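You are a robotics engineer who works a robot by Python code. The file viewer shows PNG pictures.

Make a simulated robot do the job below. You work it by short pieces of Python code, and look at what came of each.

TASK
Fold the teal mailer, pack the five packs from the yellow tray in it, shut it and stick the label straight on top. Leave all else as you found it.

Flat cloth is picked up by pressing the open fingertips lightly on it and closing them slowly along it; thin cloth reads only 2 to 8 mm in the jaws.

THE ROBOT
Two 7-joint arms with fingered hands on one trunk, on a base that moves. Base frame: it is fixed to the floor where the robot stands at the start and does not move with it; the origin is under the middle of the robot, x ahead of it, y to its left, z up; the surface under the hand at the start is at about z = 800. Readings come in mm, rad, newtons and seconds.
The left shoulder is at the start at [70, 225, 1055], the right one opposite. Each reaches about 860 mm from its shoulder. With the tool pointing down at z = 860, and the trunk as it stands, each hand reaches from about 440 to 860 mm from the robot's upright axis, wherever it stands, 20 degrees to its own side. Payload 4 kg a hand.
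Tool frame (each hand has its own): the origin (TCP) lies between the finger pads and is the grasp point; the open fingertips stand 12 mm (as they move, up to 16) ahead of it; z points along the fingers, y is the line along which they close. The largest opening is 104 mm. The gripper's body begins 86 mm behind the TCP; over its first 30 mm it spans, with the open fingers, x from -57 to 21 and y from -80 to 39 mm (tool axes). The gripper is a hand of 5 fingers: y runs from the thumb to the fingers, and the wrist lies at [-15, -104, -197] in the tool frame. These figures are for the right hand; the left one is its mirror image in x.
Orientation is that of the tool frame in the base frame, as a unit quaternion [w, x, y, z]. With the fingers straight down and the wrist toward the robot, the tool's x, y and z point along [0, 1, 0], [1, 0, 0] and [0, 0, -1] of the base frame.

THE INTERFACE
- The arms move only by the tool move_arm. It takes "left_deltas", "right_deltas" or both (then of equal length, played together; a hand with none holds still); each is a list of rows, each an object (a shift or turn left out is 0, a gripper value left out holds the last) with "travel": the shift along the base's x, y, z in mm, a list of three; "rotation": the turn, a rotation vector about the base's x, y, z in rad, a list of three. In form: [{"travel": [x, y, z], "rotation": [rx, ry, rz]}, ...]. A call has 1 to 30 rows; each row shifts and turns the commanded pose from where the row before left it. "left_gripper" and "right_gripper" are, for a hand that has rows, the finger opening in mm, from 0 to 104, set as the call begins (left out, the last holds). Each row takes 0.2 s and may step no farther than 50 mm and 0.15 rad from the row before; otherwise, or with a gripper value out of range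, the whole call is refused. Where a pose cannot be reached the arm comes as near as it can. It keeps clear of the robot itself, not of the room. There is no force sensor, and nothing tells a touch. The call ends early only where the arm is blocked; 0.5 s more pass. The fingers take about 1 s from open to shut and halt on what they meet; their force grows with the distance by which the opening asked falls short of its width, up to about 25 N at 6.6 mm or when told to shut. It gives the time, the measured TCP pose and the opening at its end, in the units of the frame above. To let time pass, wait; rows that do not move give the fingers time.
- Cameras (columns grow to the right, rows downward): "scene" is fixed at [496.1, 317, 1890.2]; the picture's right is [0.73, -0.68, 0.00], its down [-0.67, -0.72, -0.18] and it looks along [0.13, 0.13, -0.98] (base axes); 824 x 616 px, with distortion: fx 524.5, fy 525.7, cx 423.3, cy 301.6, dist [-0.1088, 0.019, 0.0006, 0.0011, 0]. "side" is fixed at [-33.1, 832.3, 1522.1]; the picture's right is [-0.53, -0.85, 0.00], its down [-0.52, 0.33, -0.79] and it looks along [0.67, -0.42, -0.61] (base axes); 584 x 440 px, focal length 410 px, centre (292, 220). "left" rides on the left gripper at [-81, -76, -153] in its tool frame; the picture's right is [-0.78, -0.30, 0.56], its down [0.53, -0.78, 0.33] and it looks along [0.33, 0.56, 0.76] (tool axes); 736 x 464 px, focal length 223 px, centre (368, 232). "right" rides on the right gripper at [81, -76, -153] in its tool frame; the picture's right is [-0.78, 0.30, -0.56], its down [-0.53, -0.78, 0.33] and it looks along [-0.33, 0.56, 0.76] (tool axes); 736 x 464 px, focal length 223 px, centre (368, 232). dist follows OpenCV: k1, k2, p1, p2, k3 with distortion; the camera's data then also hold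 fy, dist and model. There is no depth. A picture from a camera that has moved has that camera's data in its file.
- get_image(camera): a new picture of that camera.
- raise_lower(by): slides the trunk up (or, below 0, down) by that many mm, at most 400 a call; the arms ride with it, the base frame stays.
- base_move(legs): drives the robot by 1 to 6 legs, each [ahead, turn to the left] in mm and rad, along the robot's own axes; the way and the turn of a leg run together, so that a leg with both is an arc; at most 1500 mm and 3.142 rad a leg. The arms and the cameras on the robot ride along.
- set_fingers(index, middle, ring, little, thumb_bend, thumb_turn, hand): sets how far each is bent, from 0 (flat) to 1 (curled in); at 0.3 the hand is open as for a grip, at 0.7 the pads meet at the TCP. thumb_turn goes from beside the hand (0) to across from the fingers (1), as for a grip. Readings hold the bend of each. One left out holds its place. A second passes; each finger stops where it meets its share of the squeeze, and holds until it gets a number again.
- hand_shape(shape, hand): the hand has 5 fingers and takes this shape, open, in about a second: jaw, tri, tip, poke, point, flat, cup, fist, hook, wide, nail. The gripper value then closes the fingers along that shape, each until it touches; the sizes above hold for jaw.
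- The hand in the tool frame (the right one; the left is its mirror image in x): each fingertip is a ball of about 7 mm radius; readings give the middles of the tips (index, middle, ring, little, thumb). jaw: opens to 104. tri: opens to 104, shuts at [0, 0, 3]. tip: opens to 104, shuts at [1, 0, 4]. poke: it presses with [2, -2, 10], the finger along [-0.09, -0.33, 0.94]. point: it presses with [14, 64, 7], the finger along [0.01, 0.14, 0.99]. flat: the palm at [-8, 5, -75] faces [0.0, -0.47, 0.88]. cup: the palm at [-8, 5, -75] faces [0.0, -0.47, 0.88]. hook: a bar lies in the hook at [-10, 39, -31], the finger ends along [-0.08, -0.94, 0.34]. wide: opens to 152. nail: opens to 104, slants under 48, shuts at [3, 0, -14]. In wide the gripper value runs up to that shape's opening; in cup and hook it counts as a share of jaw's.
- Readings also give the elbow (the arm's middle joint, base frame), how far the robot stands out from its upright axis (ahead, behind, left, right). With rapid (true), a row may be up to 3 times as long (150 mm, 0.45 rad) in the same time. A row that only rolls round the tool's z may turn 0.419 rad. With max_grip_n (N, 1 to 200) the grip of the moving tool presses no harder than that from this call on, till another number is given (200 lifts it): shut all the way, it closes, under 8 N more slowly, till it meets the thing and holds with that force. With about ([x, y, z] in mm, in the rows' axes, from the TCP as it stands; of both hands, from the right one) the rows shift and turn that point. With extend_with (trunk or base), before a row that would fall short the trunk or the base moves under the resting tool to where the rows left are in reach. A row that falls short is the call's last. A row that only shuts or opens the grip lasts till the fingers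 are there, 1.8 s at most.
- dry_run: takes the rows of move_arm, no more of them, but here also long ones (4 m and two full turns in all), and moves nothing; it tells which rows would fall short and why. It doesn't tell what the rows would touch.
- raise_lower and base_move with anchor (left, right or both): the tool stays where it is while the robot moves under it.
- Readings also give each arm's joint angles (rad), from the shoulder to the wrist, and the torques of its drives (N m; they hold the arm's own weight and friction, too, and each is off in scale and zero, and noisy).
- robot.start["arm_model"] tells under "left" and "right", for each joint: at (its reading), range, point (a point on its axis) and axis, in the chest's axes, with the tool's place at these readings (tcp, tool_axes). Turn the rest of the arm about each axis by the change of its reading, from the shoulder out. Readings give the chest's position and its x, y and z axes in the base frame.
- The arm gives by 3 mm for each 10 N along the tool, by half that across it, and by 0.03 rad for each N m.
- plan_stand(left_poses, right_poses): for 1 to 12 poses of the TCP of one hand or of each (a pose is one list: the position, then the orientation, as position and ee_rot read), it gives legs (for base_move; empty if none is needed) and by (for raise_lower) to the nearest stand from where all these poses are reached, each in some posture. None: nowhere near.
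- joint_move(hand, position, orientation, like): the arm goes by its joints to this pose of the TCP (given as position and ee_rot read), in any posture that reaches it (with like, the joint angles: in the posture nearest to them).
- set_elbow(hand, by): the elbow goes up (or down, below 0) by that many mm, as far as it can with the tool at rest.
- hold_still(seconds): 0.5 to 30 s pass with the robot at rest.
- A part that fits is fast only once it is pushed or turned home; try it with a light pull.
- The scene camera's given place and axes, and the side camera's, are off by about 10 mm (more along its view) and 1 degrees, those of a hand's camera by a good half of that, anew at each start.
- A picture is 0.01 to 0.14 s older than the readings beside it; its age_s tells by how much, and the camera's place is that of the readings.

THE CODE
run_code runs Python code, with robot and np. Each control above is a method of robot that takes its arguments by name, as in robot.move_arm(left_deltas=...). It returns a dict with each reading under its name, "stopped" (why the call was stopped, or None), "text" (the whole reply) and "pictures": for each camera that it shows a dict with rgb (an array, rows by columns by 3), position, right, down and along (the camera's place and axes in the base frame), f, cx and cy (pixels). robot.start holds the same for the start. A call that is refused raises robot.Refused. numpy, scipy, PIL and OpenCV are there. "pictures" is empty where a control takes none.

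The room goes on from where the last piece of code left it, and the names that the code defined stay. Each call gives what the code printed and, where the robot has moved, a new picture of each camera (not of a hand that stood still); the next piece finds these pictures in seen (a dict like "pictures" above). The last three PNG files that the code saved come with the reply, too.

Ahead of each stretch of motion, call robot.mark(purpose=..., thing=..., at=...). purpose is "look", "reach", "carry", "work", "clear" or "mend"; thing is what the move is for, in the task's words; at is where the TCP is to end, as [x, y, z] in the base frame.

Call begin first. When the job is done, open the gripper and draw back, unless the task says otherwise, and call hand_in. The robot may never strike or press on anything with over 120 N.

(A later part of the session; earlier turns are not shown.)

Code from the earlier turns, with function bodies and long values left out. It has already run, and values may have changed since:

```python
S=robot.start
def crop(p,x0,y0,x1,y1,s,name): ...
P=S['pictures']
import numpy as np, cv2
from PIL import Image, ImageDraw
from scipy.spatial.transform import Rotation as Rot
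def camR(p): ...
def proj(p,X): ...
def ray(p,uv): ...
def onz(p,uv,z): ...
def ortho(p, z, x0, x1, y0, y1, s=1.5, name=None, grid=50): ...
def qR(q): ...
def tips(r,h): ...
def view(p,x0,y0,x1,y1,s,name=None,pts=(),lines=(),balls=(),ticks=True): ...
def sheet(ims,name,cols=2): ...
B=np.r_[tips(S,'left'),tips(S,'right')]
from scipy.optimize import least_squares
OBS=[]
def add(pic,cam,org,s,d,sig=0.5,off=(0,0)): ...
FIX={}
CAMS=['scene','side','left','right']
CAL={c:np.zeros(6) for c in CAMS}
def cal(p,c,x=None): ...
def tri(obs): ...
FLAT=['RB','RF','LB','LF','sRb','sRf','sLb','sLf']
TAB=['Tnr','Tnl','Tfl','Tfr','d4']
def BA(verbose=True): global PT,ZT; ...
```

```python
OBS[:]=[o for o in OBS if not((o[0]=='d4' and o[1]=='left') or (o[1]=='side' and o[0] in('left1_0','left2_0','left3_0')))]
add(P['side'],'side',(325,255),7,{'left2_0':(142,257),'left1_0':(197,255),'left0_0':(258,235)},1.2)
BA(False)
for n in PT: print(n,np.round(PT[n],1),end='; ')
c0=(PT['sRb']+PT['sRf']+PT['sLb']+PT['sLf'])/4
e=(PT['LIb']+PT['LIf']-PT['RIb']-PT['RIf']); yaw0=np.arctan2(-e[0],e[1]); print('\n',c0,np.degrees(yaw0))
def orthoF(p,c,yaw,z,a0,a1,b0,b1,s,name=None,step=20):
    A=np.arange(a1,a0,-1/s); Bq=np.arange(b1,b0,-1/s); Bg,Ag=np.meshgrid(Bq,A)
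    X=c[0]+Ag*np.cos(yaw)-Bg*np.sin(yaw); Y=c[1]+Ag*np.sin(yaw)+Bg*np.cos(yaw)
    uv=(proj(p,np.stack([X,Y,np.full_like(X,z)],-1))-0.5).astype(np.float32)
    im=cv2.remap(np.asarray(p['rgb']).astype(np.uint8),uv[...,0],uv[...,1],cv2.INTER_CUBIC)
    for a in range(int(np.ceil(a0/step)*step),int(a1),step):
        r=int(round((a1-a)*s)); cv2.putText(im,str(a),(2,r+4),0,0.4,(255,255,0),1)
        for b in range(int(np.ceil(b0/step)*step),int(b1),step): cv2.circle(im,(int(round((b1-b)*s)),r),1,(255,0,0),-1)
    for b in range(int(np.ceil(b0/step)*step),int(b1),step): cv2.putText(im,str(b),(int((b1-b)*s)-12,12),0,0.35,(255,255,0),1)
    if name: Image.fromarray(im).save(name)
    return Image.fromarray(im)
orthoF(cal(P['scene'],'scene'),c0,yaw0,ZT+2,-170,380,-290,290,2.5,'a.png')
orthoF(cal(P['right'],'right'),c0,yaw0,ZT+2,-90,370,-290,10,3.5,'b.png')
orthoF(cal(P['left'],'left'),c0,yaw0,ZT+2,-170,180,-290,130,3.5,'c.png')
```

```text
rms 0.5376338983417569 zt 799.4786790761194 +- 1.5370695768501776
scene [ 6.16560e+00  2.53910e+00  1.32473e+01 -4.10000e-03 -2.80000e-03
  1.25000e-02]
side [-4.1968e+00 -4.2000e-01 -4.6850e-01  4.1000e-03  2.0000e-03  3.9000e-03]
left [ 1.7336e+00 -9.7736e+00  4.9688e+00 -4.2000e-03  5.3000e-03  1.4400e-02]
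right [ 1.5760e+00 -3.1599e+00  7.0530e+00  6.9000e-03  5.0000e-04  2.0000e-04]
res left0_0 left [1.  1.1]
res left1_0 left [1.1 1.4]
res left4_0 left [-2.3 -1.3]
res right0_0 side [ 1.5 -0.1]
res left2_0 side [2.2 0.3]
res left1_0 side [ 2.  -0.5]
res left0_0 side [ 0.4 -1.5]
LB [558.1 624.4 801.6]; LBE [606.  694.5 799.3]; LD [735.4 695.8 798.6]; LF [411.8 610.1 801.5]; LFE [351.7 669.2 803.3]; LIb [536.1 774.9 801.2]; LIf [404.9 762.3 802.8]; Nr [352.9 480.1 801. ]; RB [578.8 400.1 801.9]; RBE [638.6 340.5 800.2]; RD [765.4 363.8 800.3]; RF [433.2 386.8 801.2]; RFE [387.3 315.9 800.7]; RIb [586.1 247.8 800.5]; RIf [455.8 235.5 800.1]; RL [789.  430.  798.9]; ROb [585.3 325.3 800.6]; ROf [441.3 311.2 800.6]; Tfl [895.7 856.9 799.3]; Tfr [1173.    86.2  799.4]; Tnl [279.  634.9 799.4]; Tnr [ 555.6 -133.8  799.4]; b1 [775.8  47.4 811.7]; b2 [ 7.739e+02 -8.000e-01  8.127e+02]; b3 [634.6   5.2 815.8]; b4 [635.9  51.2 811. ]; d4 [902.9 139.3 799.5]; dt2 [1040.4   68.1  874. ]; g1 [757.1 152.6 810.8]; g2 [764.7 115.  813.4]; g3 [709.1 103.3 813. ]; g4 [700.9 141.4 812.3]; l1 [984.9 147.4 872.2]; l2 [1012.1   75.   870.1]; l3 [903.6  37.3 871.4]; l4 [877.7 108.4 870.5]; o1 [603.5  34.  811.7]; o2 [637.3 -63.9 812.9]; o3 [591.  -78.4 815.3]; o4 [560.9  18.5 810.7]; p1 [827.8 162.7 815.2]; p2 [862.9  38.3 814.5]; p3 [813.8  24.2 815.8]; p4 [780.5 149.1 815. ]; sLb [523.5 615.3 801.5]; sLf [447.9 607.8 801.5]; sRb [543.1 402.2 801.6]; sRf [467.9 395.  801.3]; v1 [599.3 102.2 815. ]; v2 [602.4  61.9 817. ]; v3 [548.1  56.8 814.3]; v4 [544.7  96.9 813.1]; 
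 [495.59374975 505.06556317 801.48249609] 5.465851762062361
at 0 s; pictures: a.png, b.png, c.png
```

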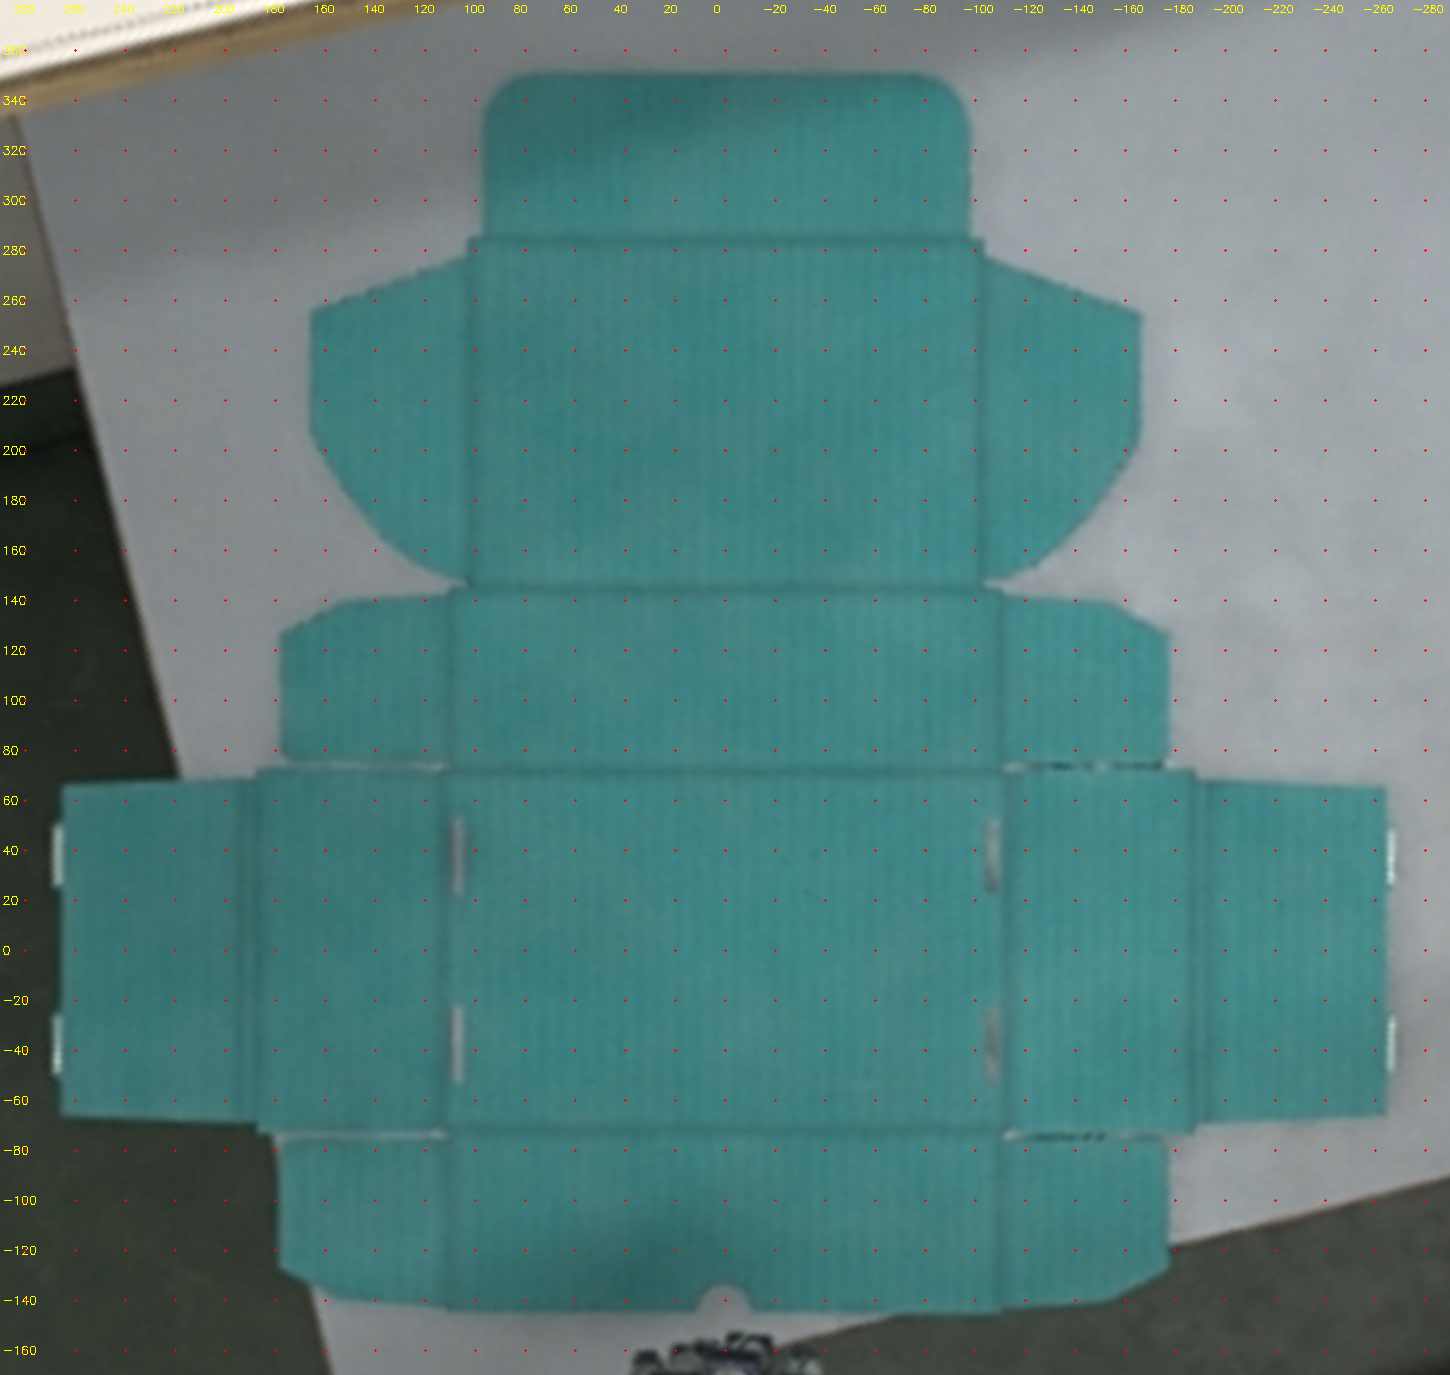

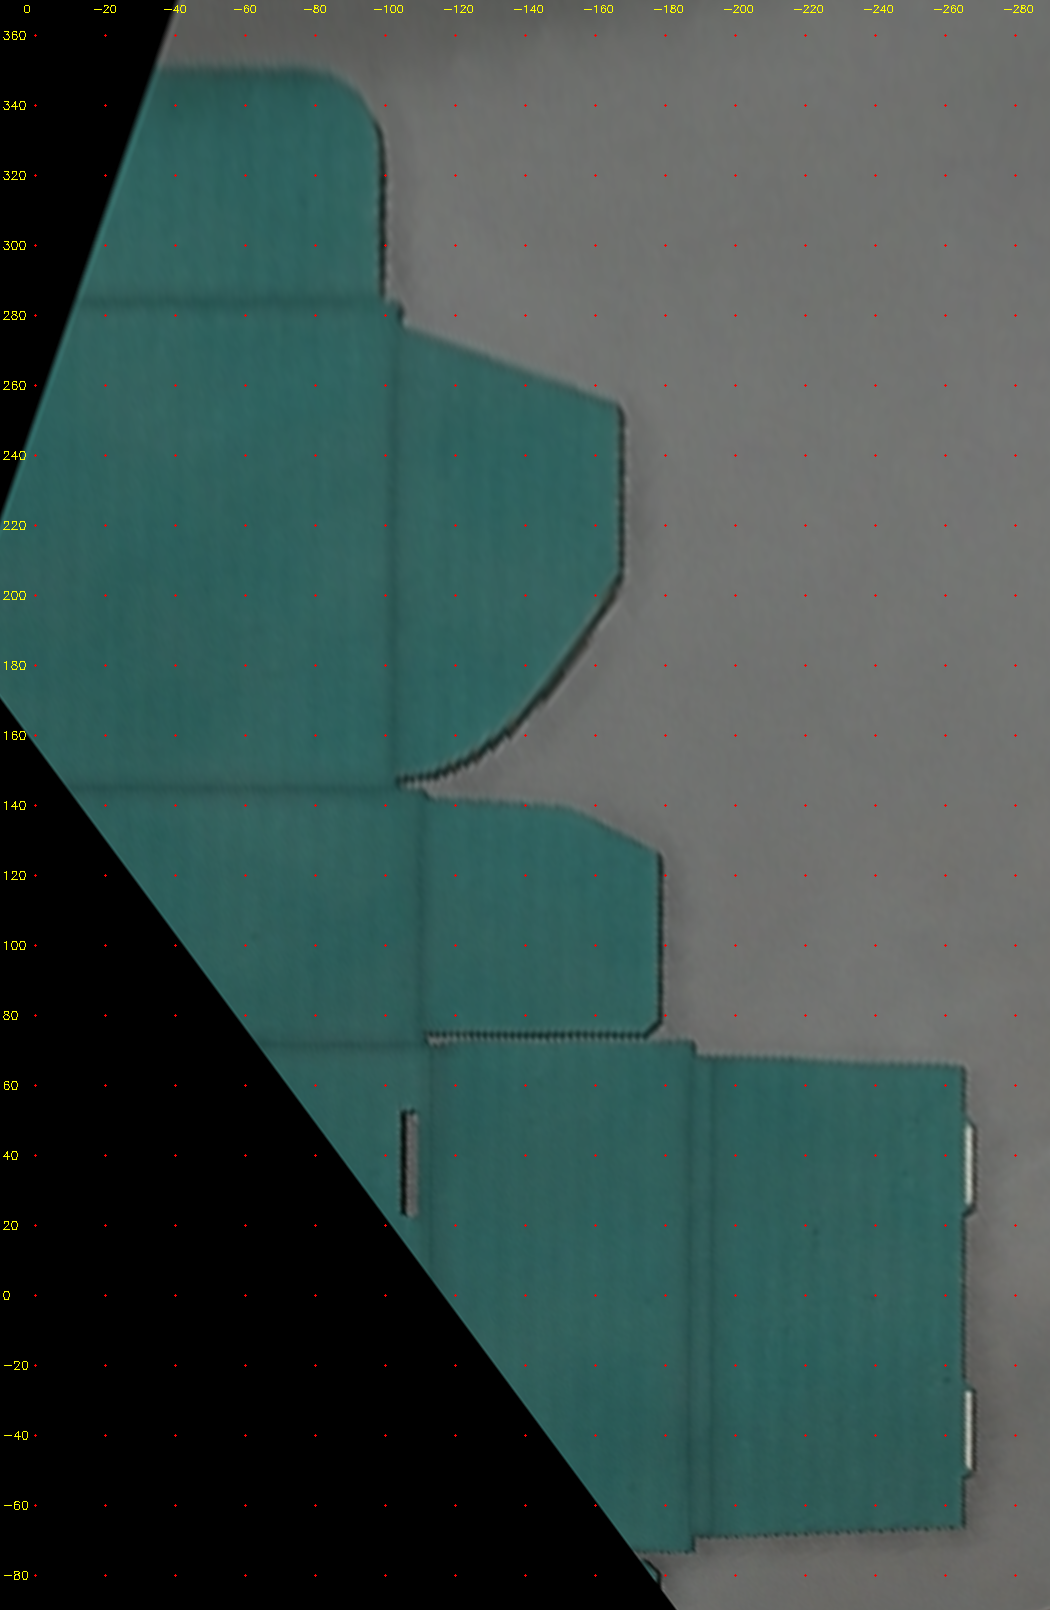

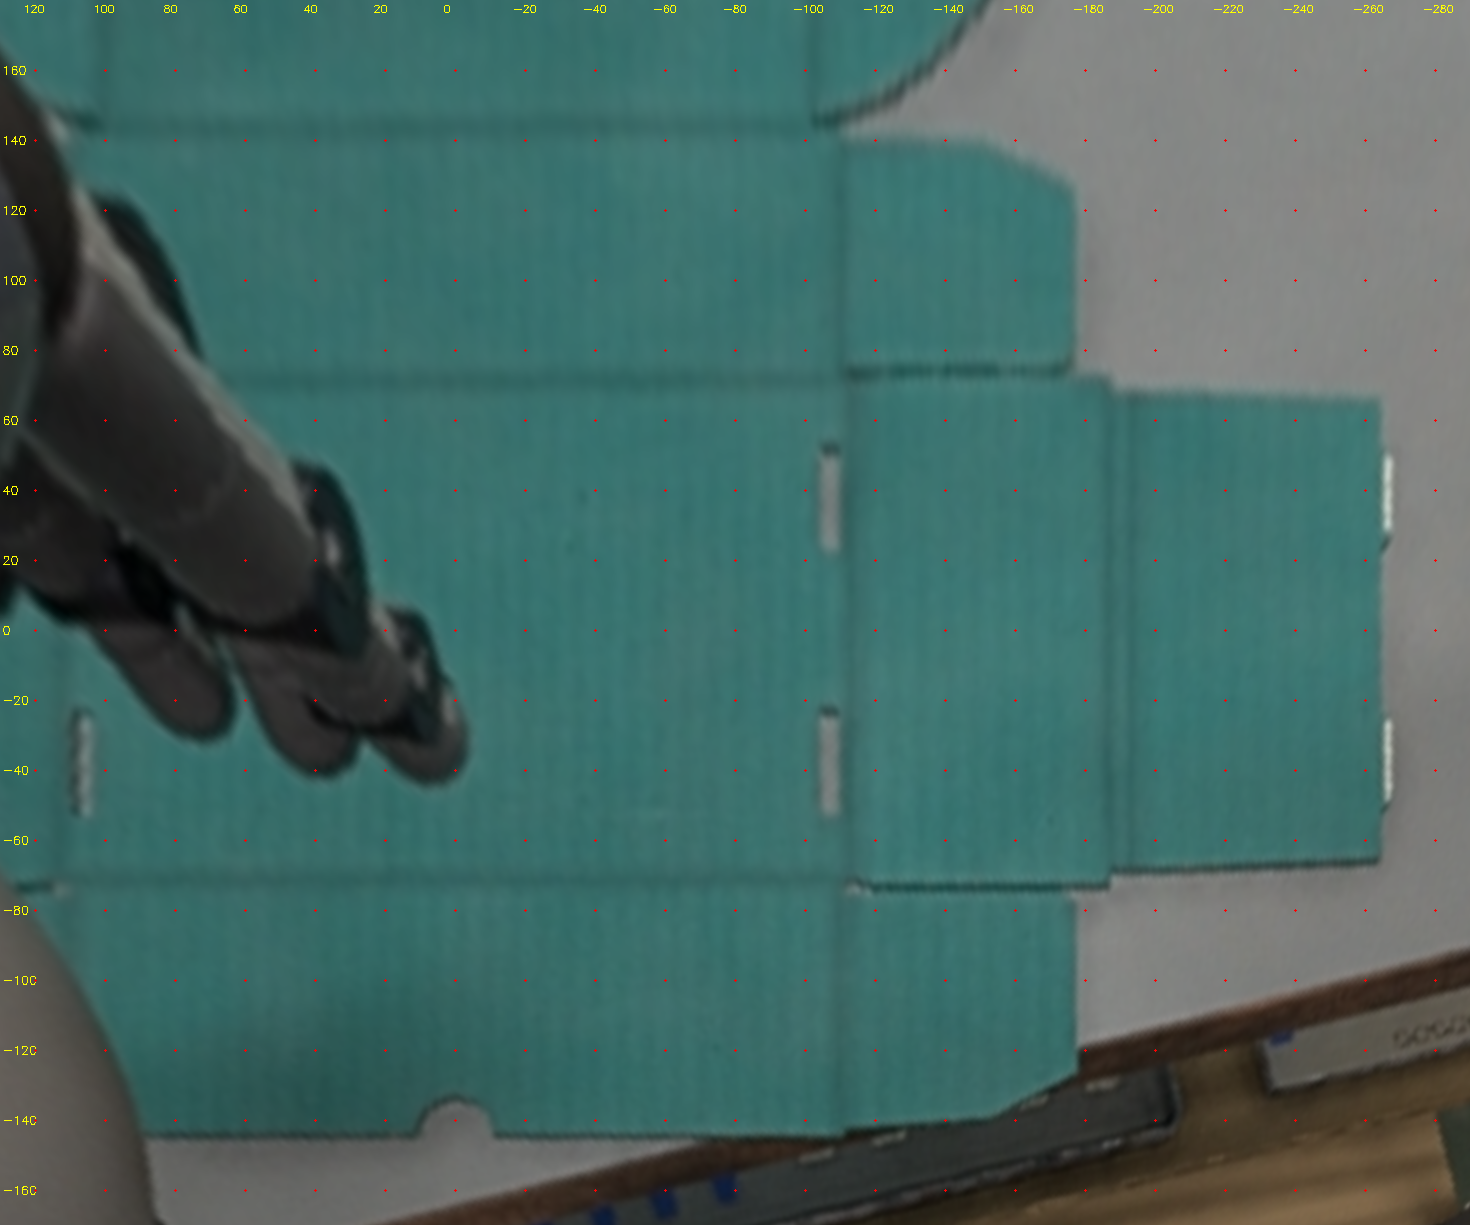

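```python
def totool(r,h,X): return (np.asarray(X)-r[h+'_position'])@qR(r[h+'_ee_rot'])
pr=cal(P['right'],'right'); pl=cal(P['left'],'left'); ps=cal(P['scene'],'scene'); pd=cal(P['side'],'side')
def onplane_tool(p,r,h,uv,x):
    o=totool(r,h,p['position']); d=ray(p,[uv])[0]@qR(r[h+'_ee_rot']); return o+d*(x-o[0])/d[0]
for n,uv,x in [('PIP',(395,212),10),('DIP',(381,216),8),('tip',(378.4,220.6),6),('tMCP',(388,334),0),('tIP',(349,346),0),('ttip',(338,359.4),0)]:
    print(n,onplane_tool(pr,S,'right',uv,x).round(1))
# right hand: scene + side
sc=lambda u,v:(495+(u-700)/7,475+v/7); sd_=lambda u,v:(410+(u-700)/7,100+(v-700)/7)
print('MCP idx',totool(S,'right',tri([(ps,sc(1135,270)),(pd,sd_(925,905)),(pr,(438,203))])).round(1))
print('PIP idx',totool(S,'right',tri([(ps,sc(1135,160)),(pd,sd_(868,1005)),(pr,(395,212))])).round(1))
print('tMCP',totool(S,'right',tri([(pd,sd_(1098,1058)),(pr,(388,334))])).round(1))
print('tIP',totool(S,'right',tri([(pd,sd_(1105,1155)),(pr,(349,346))])).round(1))
print('shelf FR',tri([(ps,(586,245)),(pd,(277,122))]).round(),'shelf FL',tri([(ps,(337,121)),(pd,(124,199))]).round())
print('board BR',tri([(ps,(574,234)),(pd,(270,121))]).round(),'BL',tri([(ps,(354,125)),(pd,(135,190))]).round(),'TR',tri([(ps,(679,71)),(pd,(221,7))]).round())
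sheet([view(P['right'],300,160,736,464,3.2)],'a.png',1)
# top view on the board
bl=tri([(ps,(354,125)),(pd,(135,190))]); br=tri([(ps,(574,234)),(pd,(270,121))]); tr=tri([(ps,(679,71)),(pd,(221,7))])
e1=(br-bl)/np.linalg.norm(br-bl); e2=tr-br; e2-=e1*(e2@e1); Hh=np.linalg.norm(e2); e2/=Hh; Ww=np.linalg.norm(br-bl)
U,V=np.meshgrid(np.arange(0,Ww,1/3),np.arange(Hh,0,-1/3)); uv=(proj(ps,bl+U[...,None]*e1+V[...,None]*e2)-.5).astype(np.float32)
Image.fromarray(cv2.remap(P['scene']['rgb'].astype(np.uint8),uv[...,0],uv[...,1],cv2.INTER_CUBIC)).save('b.png')
ortho(ps,0,-700,1300,-400,1900,0.6,'c.png',grid=200)
```

```text
PIP [ 10.   48.3 -29.6]
DIP [ 8.  58.7 -3.9]
tip [ 6.  57.5  2.1]
tMCP [  0.  -42.4 -44.1]
tIP [  0.  -50.7  -6.9]
ttip [  0.  -59.5   1.7]
MCP idx [ 10.   32.4 -73.9]
PIP idx [ 10.5  48.8 -29.1]
tMCP [  4.6 -42.7 -48.8]
tIP [  5.1 -52.9 -17.5]
shelf FR [ 878.  317. 1044.] shelf FL [ 714.  766. 1051.]
board BR [ 870.  344. 1056.] BL [ 730.  739. 1054.] TR [1012.  393. 1314.]
at 0 s; pictures: a.png, b.png, c.png
```

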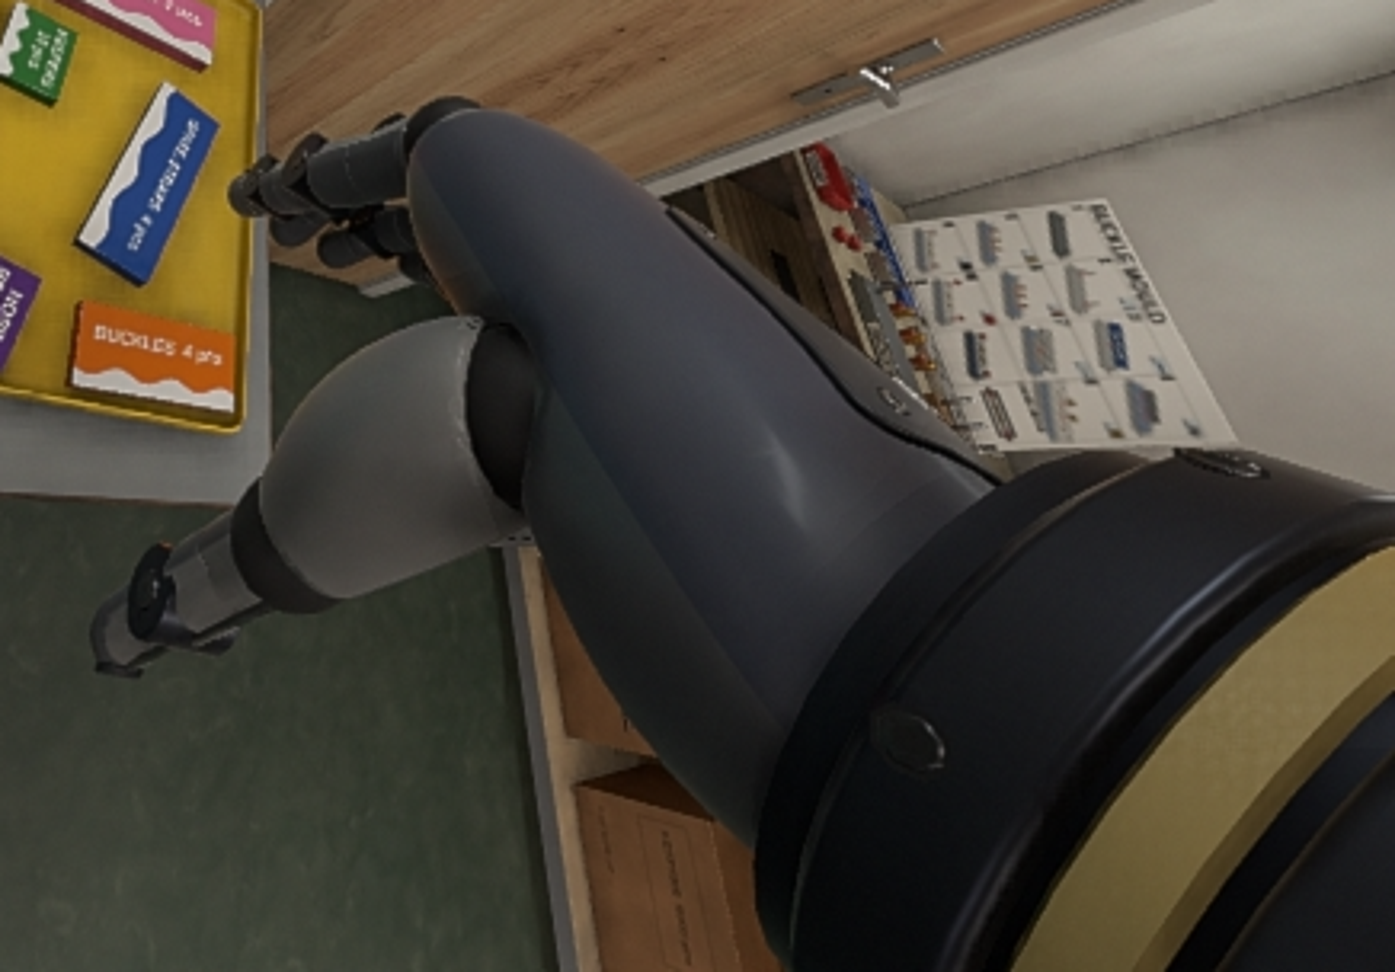

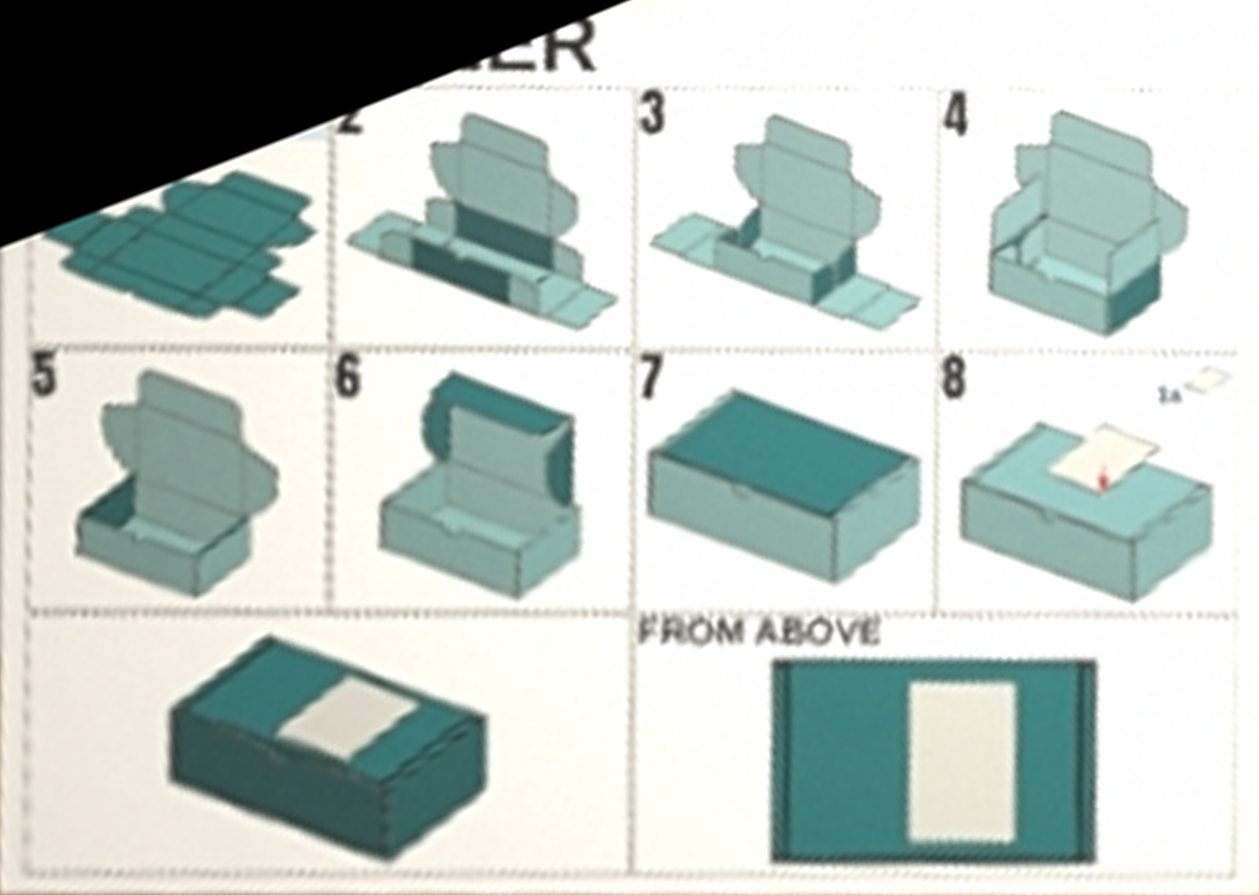

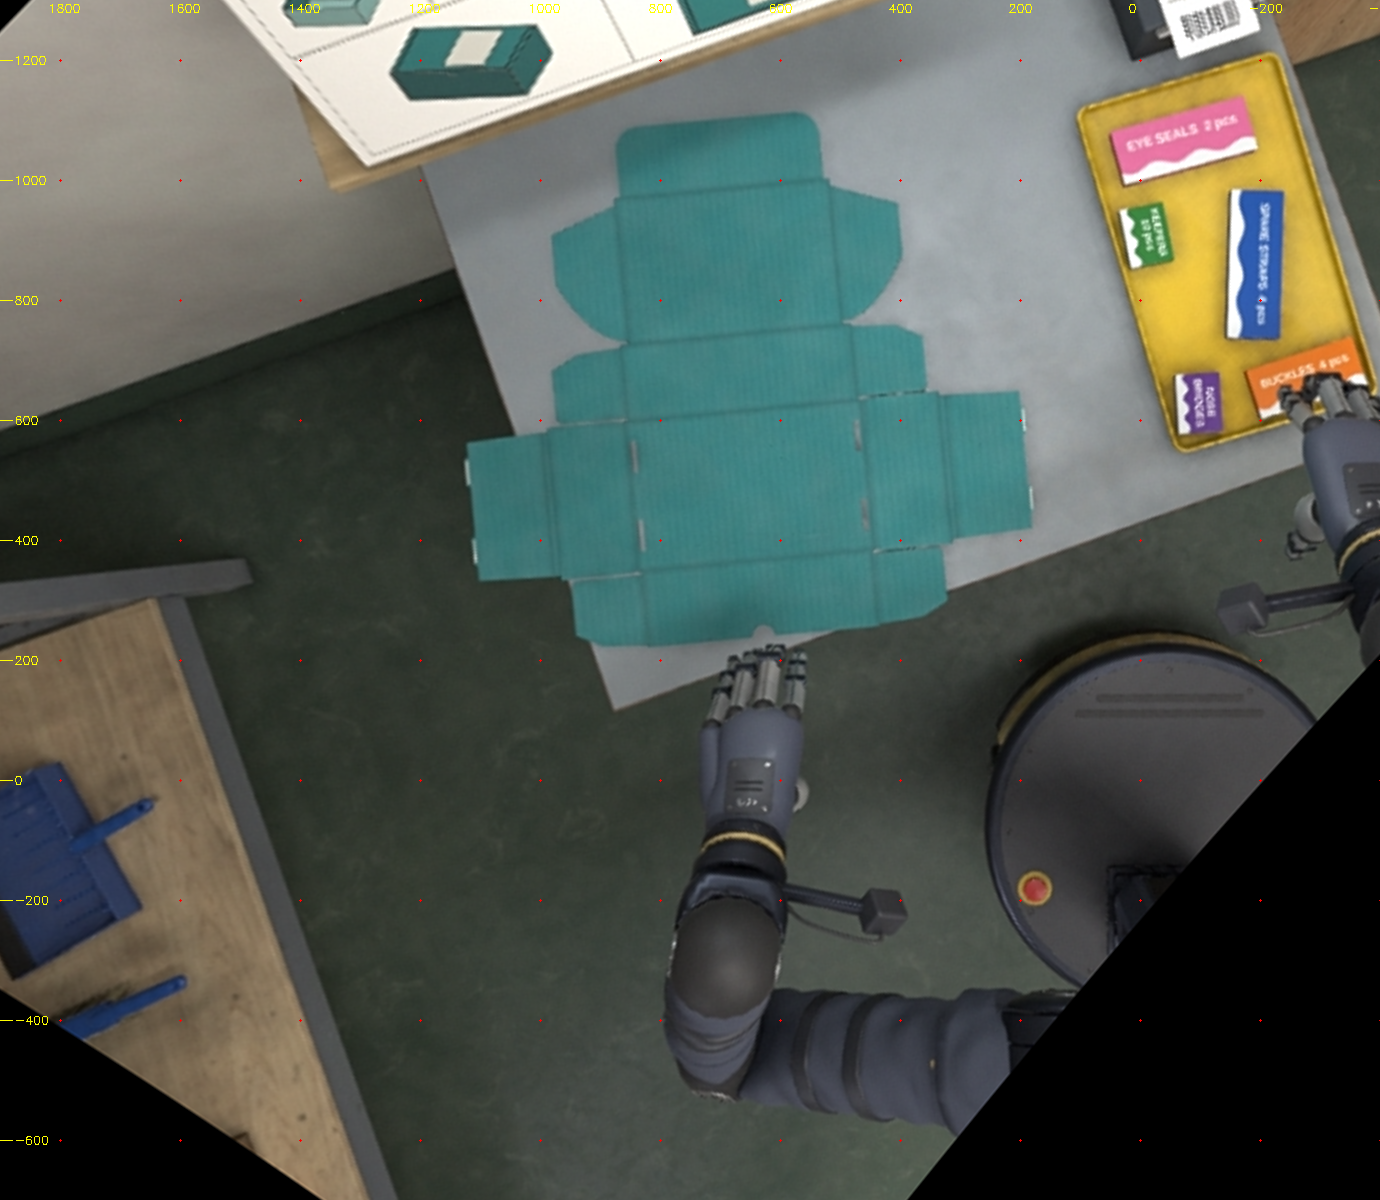

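```python
src = r'''
import numpy as np
from scipy.spatial.transform import Rotation as Rot
from scipy.optimize import least_squares
rad=np.radians; deg=np.degrees
def Rx(a): return Rot.from_rotvec([rad(a),0,0]).as_matrix()
def Ry(a): return Rot.from_rotvec([0,rad(a),0]).as_matrix()
def Rz(a): return Rot.from_rotvec([0,0,rad(a)]).as_matrix()
R0=np.array([[0,1,0],[1,0,0],[0,0,-1.]])
def Rq(R):
    q=Rot.from_matrix(R).as_quat(); return [float(q[3]),float(q[0]),float(q[1]),float(q[2])]
def rod(k,t):
    K=np.array([[0,-k[2],k[1]],[k[2],0,-k[0]],[-k[1],k[0],0]]); return np.eye(3)+np.sin(t)*K+(1-np.cos(t))*K@K
AM={h:{k:np.array(v,float) for k,v in robot.start['arm_model'][h].items()} for h in('left','right')}
for h in AM:
    AM[h]['axis']/=np.linalg.norm(AM[h]['axis'],axis=1)[:,None]
def fk(h,q):
    m=AM[h]; R=np.eye(3); t=np.zeros(3); pts=[]; axs=[]
    for i in range(7):
        pts.append(R@m['point'][i]+t); axs.append(R@m['axis'][i])
        Ri=rod(m['axis'][i],q[i]-m['at'][i]); t=t+R@(m['point'][i]-Ri@m['point'][i]); R=R@Ri
    return R@m['tcp']+t, R@m['tool_axes'].T, np.array(pts), np.array(axs)
def jac(h,q):
    p,R,pts,axs=fk(h,q); return p,R,np.r_[np.cross(axs,p-pts).T,axs.T],pts
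def ik(h,p,R,q0,it=60,mid=0.05):
    m=AM[h]; lo,hi=m['range'].T; q=np.array(q0,float); W=np.array([1,1,1,300,300,300.])
    for k in range(it):
        pp,RR,J,pts=jac(h,q); e=np.r_[p-pp,Rot.from_matrix(R@RR.T).as_rotvec()]*W; J=J*W[:,None]
        Ji=J.T@np.linalg.inv(J@J.T+25*np.eye(6)); u=(q-(lo+hi)/2)/((hi-lo)/2)
        dq=Ji@e-(np.eye(7)-np.linalg.pinv(J)@J)@(mid*u**5*4)*(k<it-8)
        dq*=min(1,0.3/(np.abs(dq).max()+1e-9)); q=np.clip(q+dq,lo+.02,hi-.02)
    pp,RR,pts,_=fk(h,q)
    return q,np.linalg.norm(p-pp)+300*np.linalg.norm(Rot.from_matrix(R@RR.T).as_rotvec()),pts
def margin(h,q):
    lo,hi=AM[h]['range'].T; return np.minimum(q-lo,hi-q)
# ---- blank, in its own axes: a ahead, b left, h up from the table
TH=2.0
def T_(p,ax,ang):
    R=rod(np.array(ax,float),rad(ang)); p=np.array(p,float); M=np.eye(4); M[:3,:3]=R; M[:3,3]=p-R@p; return M
DUST=[(147,102),(149,116),(155,129),(166,140),(182,152),(205,166.5),(255,166.5),(277,102)]
def panels(A):
    g=lambda k:A.get(k,0); z=TH/2; o={}; I=np.eye(4)
    def put(n,M,poly): X=np.array([(a,b,z,1) for a,b in poly]); o[n]=(X@M.T)[:,:3]
    put('floor',I,[(-72,-112),(72,-112),(72,112),(-72,112)])
    F=T_((-72,0,z),(0,1,0),g('F')); put('F',F,[(-72,-110),(-72,110),(-144.5,110),(-144.5,-110)])
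    Bk=T_((72,0,z),(0,-1,0),g('B')); put('B',Bk,[(72,-110),(72,110),(144.5,110),(144.5,-110)])
    L=Bk@T_((144.5,0,z),(0,-1,0),g('lid')); put('lid',L,[(144.5,-102),(144.5,102),(284.5,102),(284.5,-102)])
    put('tuck',L@T_((284.5,0,z),(0,-1,0),g('tuck')),[(284.5,-98),(284.5,98),(331,98),(345,92),(351,78),(351,-78),(345,-92),(331,-98)])
    for s,n in((1,'L'),(-1,'R')):
        ear=[(75,110),(75,174),(78,177.5),(126,177.5),(140,152),(142,110)]
        put('eF'+n,F@T_((0,110*s,z),(s,0,0),g('eF'+n)),[(-a,b*s) for a,b in ear])
        put('eB'+n,Bk@T_((0,110*s,z),(s,0,0),g('eB'+n)),[(a,b*s) for a,b in ear])
        put('d'+n,L@T_((0,102*s,z),(s,0,0),g('d'+n)),[(a,b*s) for a,b in DUST])
        O=T_((0,112*s,z),(s,0,0),g('o'+n)); put('o'+n,O,[(-72.5,112*s),(72.5,112*s),(72.5,187*s),(-72.5,187*s)])
        St=O@T_((0,187*s,z),(s,0,0),g('s'+n)); put('s'+n,St,[(-69,187*s),(69,187*s),(69,193*s),(-69,193*s)])
        put('i'+n,St@T_((0,193*s,z),(s,0,0),g('i'+n)),[(-69,193*s),(69,193*s),(66,264*s),(50,267.5*s),(-50,267.5*s),(-66,264*s)])
    return o
def dpoly(X,V):
    n=np.cross(V[1]-V[0],V[2]-V[1]); n/=np.linalg.norm(n); d=(X-V[0])@n; ins=np.ones(len(X),bool); de=np.full(len(X),1e9)
    for p,q in zip(V,np.roll(V,-1,0)):
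        e=q-p; ins&=(np.cross(e,X-p)@n>=0); t=np.clip((X-p)@e/(e@e),0,1); de=np.minimum(de,np.linalg.norm(X-p-t[:,None]*e,axis=1))
    return np.where(ins,np.abs(d),de)-TH/2
# ---- hand as balls (right hand; left mirrored in x)
MCP=np.array([[10,32,-74],[-14,32,-74],[-34,24,-72],[-50,10,-72.]]); L1=[48,50,50,44.5]; L2=[35,40,40,36]
JO=np.array([[6,59,3],[-11,59,4],[-28,60,0],[-43,57,-19],[0,-60,2.]]); JS=np.array([[6,7,4],[-11,7,4],[-27,8,0],[-42,10,-12],[0,-8,3.]])
def jaw(w): return JS+(JO-JS)*w/104
def handballs(h,tp):
    """tp: the five tips in the right hand's tool frame"""
    o=[]
    def seg(n,a,b,r0,r1,k):
        for t in np.linspace(0,1,k): o.append((n,np.array(a,float)*(1-t)+np.array(b,float)*t,r0+(r1-r0)*t))
    for i in range(4):
        v=tp[i]-MCP[i]; d=np.linalg.norm(v); u=v/d; l1,l2=L1[i],L2[i]
        if d>=l1+l2: pip=MCP[i]+u*d*l1/(l1+l2)
        else:
            x=(d*d+l1*l1-l2*l2)/(2*d); n=np.array([0,u[2],-u[1]]); n/=np.linalg.norm(n); pip=MCP[i]+u*x+n*np.sqrt(max(0,l1*l1-x*x))
        seg('f%d'%i,MCP[i],pip,10.5,9,7); seg('f%d'%i,pip,tp[i],9,7,7)
        seg('palm',MCP[i]+[-2*(i==0)+4*(i==3),-10,-8],[-15+(MCP[i][0]+18)*.55,-42,-124],14,22,8)
    tb=np.array([2,-30,-96.]); v=tp[4]-tb; d=np.linalg.norm(v); u=v/d; n=np.array([0,-u[2],u[1]]); n/=np.linalg.norm(n)+1e-9
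    x=min(d*.49,49); tm=tb+u*x+n*np.sqrt(max(0,49*49-x*x))*.3
    seg('th',tb,tm,17,12,6); seg('th',tm,tp[4],10,7,8)
    seg('wrist',[-15,-55,-132],[-15,-104,-197],38,45,5); seg('cam',[81,-76,-153],[20,-76,-153],22,10,4)
    X=np.array([a[1] for a in o]); 
    if h=='left': X[:,0]*=-1
    return np.array([a[0] for a in o]),X,np.array([a[2] for a in o])
def clear(h,p,R,tp,A,table=None,lim=8):
    N,X,r=handballs(h,tp); X=p+X@R.T; out=[]
    for n,V in panels(A).items():
        d=dpoly(X,V)-r
        for part in np.unique(N):
            m=d[N==part].min()
            if m<lim: out.append((round(float(m),1),str(part),n))
    if table is not None:
        Y=table(X); dx=np.maximum(np.maximum(-Y[:,0],-Y[:,1]*0),0); dy=np.maximum(-Y[:,1],0); dz=np.maximum(np.maximum(Y[:,2],-30-Y[:,2]),0)
        d=np.sqrt(dx**2+dy**2+dz**2)-r
        for part in np.unique(N):
            m=d[N==part].min()
            if m<lim: out.append((round(float(m),1),str(part),'TABLE'))
    return sorted(out)
'''
open('lib.py','w').write(src); exec(src)
for h in('left','right'):
    q=np.array(S[h+'_joint angles']); p,R,pts,_=fk(h,q); print(h,p.round(),R.round(2).tolist(),pts.round().tolist())
    print(fk(h,np.zeros(7))[2].round().tolist(),fk(h,np.zeros(7))[3].round(2).tolist(),fk(h,np.zeros(7))[1].round(2).tolist())
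def drawhand(p,r,h,im,org,s,tp=None,pos=None,R=None):
    if tp is None: tp=np.array(r[h+'_fingertips'])*([-1,1,1] if h=='left' else 1)
    N,X,rr=handballs(h,tp); X=(np.array(r[h+'_position']) if pos is None else pos)+X@(qR(r[h+'_ee_rot']) if R is None else R).T
    d=ImageDraw.Draw(im); U=(proj(p,X)-org)*s
    for (u,v),x,a in zip(U,X,rr):
        z=(x-p['position'])@p['along']
        if z>40: k=a*p['f']*s/z; d.ellipse([u-k,v-k,u+k,v+k],outline=(255,80,0))
    return im
sheet([drawhand(ps,S,'left',view(ps,160,370,330,540,4),(160,370),4),drawhand(pd,S,'right',view(pd,410,70,540,200,5.2),(410,70),5.2),drawhand(pd,S,'left',view(pd,325,220,500,360,4),(325,220),4),drawhand(ps,S,'right',view(ps,440,470,610,616,4),(440,470),4)],'a.png')
```

```text
left [ 295.  446. -109.] [[0.0, 1.0, -0.0], [1.0, -0.0, 0.0], [0.0, -0.0, -1.0]] [[70.0, 155.0, 0.0], [70.0, 225.0, 0.0], [49.0, 306.0, -52.0], [13.0, 507.0, -162.0], [73.0, 505.0, -81.0], [190.0, 461.0, 89.0], [223.0, 461.0, 45.0]]
[[70.0, 155.0, 0.0], [70.0, 225.0, 0.0], [70.0, 225.0, -99.0], [90.0, 225.0, -330.0], [70.0, 225.0, -429.0], [70.0, 225.0, -640.0], [70.0, 225.0, -695.0]] [[0.0, -1.0, -0.0], [1.0, 0.0, 0.0], [-0.0, -0.0, 1.0], [-0.0, -1.0, -0.0], [-0.0, -0.0, 1.0], [-0.0, -1.0, -0.0], [-0.0, -0.0, 1.0]] [[-0.0, 0.8, -0.6], [1.0, 0.0, 0.0], [0.0, -0.6, -0.8]]
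right [506.  52. -33.] [[0.0, 1.0, 0.0], [1.0, -0.0, -0.0], [-0.0, 0.0, -1.0]] [[70.0, -155.0, 0.0], [70.0, -225.0, -0.0], [163.0, -243.0, 28.0], [383.0, -266.0, 98.0], [402.0, -170.0, 123.0], [402.0, 37.0, 165.0], [435.0, 37.0, 121.0]]
[[70.0, -155.0, 0.0], [70.0, -225.0, -0.0], [70.0, -225.0, -99.0], [90.0, -225.0, -330.0], [70.0, -225.0, -429.0], [70.0, -225.0, -640.0], [70.0, -225.0, -695.0]] [[0.0, -1.0, -0.0], [-1.0, 0.0, -0.0], [0.0, 0.0, -1.0], [0.0, -1.0, -0.0], [0.0, 0.0, -1.0], [-0.0, -1.0, -0.0], [0.0, 0.0, -1.0]] [[0.0, 0.8, -0.6], [1.0, 0.0, 0.0], [0.0, -0.6, -0.8]]
at 0 s; pictures: a.png
```

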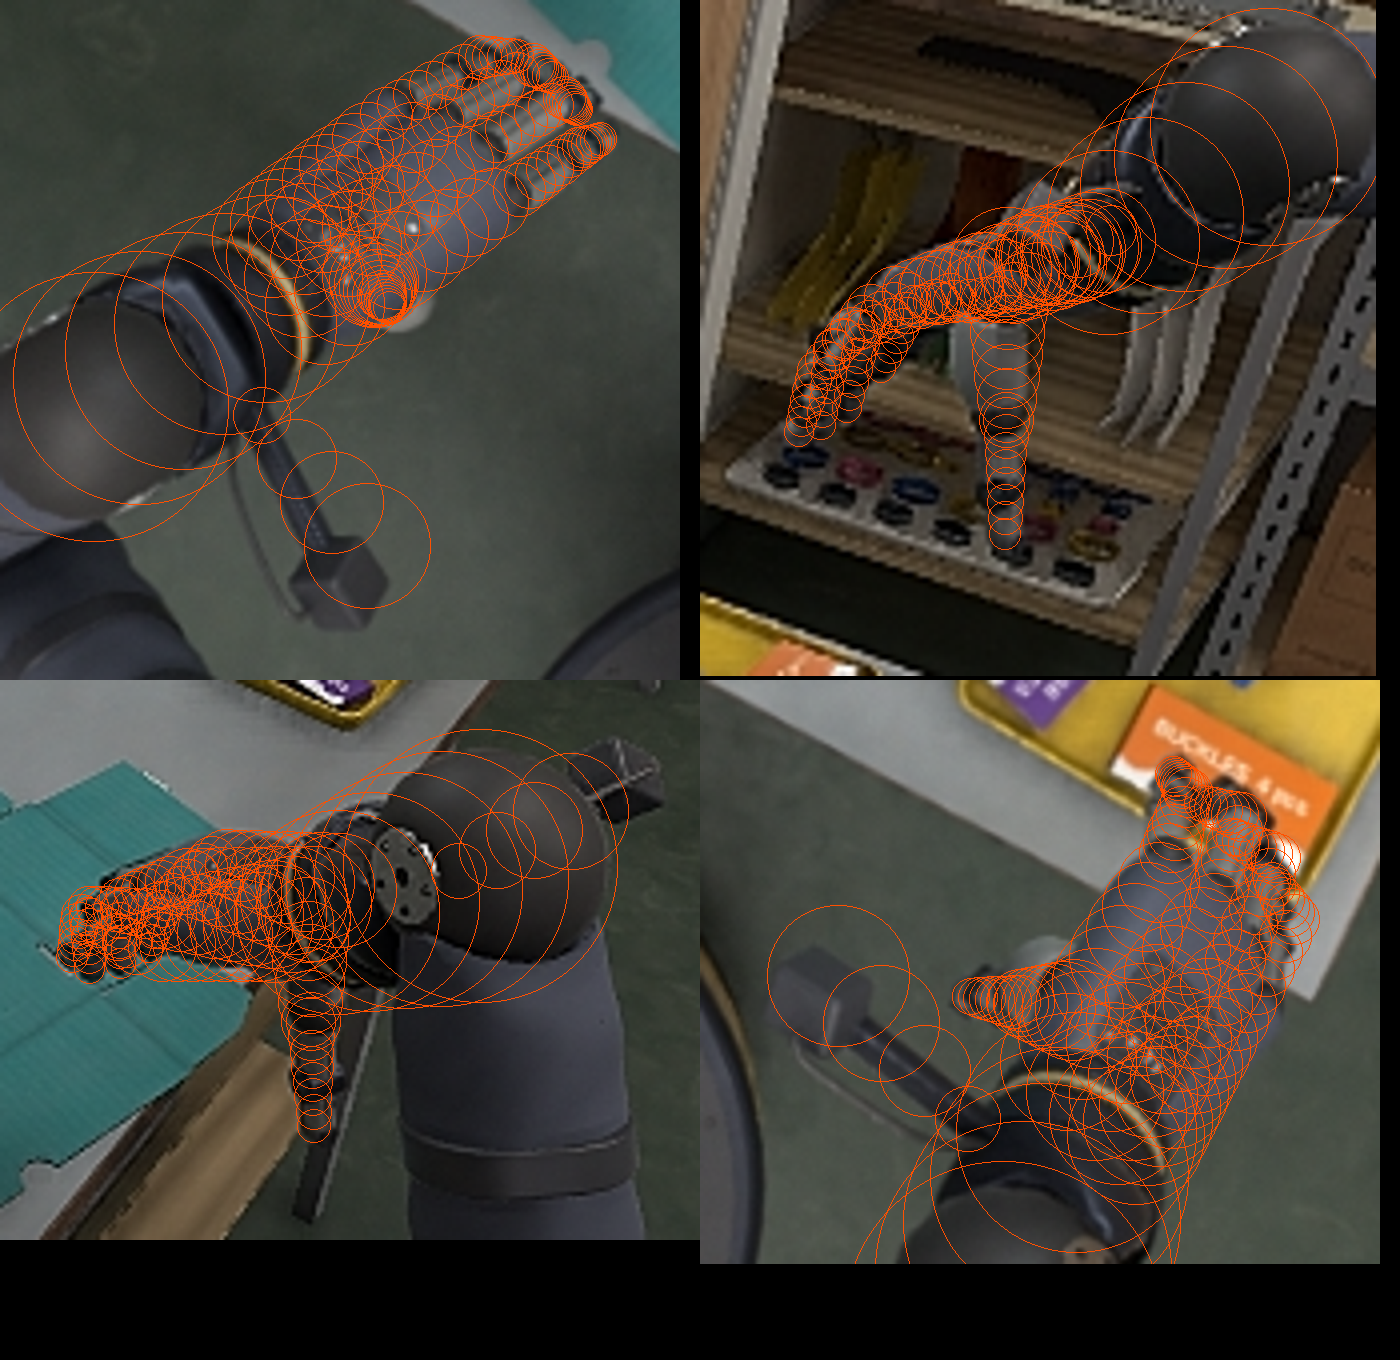

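```python
TC=np.array([279,635,799.6]); TYAW=19.8; RT=Rz(TYAW)
def ori(yaw=0,pitch=0,roll=0): return Rz(yaw)@Rx(roll)@Ry(-pitch)@R0   # roll about the hand's own 'ahead'
def mir(h,v): return np.array(v,float)*([-1,1,1] if h=='left' else 1)
def at(h,tip,X,R): return np.array(X,float)-R@mir(h,tip),R
cA=TC+RT@np.array([50,-85,0])
FI=(14,104,-33)
print(ori(90,0,-20)@[0,0,1])
KP={'left':[at('left',FI,(130,92,-8),ori(-100,25)),at('left',FI,(60,92,56),ori(-100,25)),at('left',FI,(-130,50,-8),ori(-45,20)),at('left',FI,(-62,50,55),ori(-45,20)),
   (np.array([0,160,40]),ori(-30,10)),at('left',FI,(0,250,-8),ori(-90,20)),at('left',FI,(0,115,130),ori(-90,0)),(np.array([-12,108,30]),ori(-90,0)),(np.array([15,45,12]),ori(-90,0,20))],
 'right':[(np.array([155,-130,12]),ori(76,0,-20)),(np.array([15,-45,12]),ori(90,0,-20)),(np.array([0,-160,40]),ori(30,10)),at('right',FI,(-55,-250,-8),ori(30,20)),at('right',FI,(0,-115,130),ori(90,0)),(np.array([-12,-108,30]),ori(90,0))]}
QN=np.array([0.5,0.8,-0.3,1.7,0.5,-0.8,0.])
def evalstand(D,lat,up,dyaw=0,pr=False):
    worst=9
    for h in KP:
        q=QN.copy()
        for p,R in KP[h]:
            Rr=Rz(-dyaw); pc=Rr@(p-np.array([-D,lat,1055+up-800])); q,e,pts=ik(h,pc,Rr@R,q,it=40)
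            m=margin(h,q); m[3]=min(q[3]-.4,2.513-q[3]); worst=min(worst,m.min()-e/20)
            if pr: print(h,q.round(2),round(e,1),'elbow h',round(pts[3][2]+255+up),'lat',round(pts[3][1]))
    return worst
for D in(420,480,540,600):
    print(D,[[round(evalstand(D,lat,up),2) for up in(0,100,200,300)] for lat in(0,60)])
```

```text
[ 3.42020143e-01 -7.59437276e-17 -9.39692621e-01]
420 [[np.float64(-9.68), np.float64(-0.42), np.float64(-98.75), np.float64(-102.83)], [np.float64(-8.93), np.float64(-8.43), np.float64(-97.5), np.float64(-103.0)]]
480 [[np.float64(-92.5), np.float64(-95.62), np.float64(-98.09), np.float64(-102.22)], [np.float64(-2.92), np.float64(-2.66), np.float64(-96.71), np.float64(-103.94)]]
540 [[np.float64(-4.12), np.float64(-5.72), np.float64(-8.22), np.float64(-95.66)], [np.float64(-3.7), np.float64(-5.35), np.float64(-7.82), np.float64(-108.2)]]
600 [[np.float64(-7.02), np.float64(-8.74), np.float64(-91.65), np.float64(-14.99)], [np.float64(-88.78), np.float64(-8.34), np.float64(-91.65), np.float64(-108.97)]]
at 0 s; pictures: none, as the robot has not moved
```

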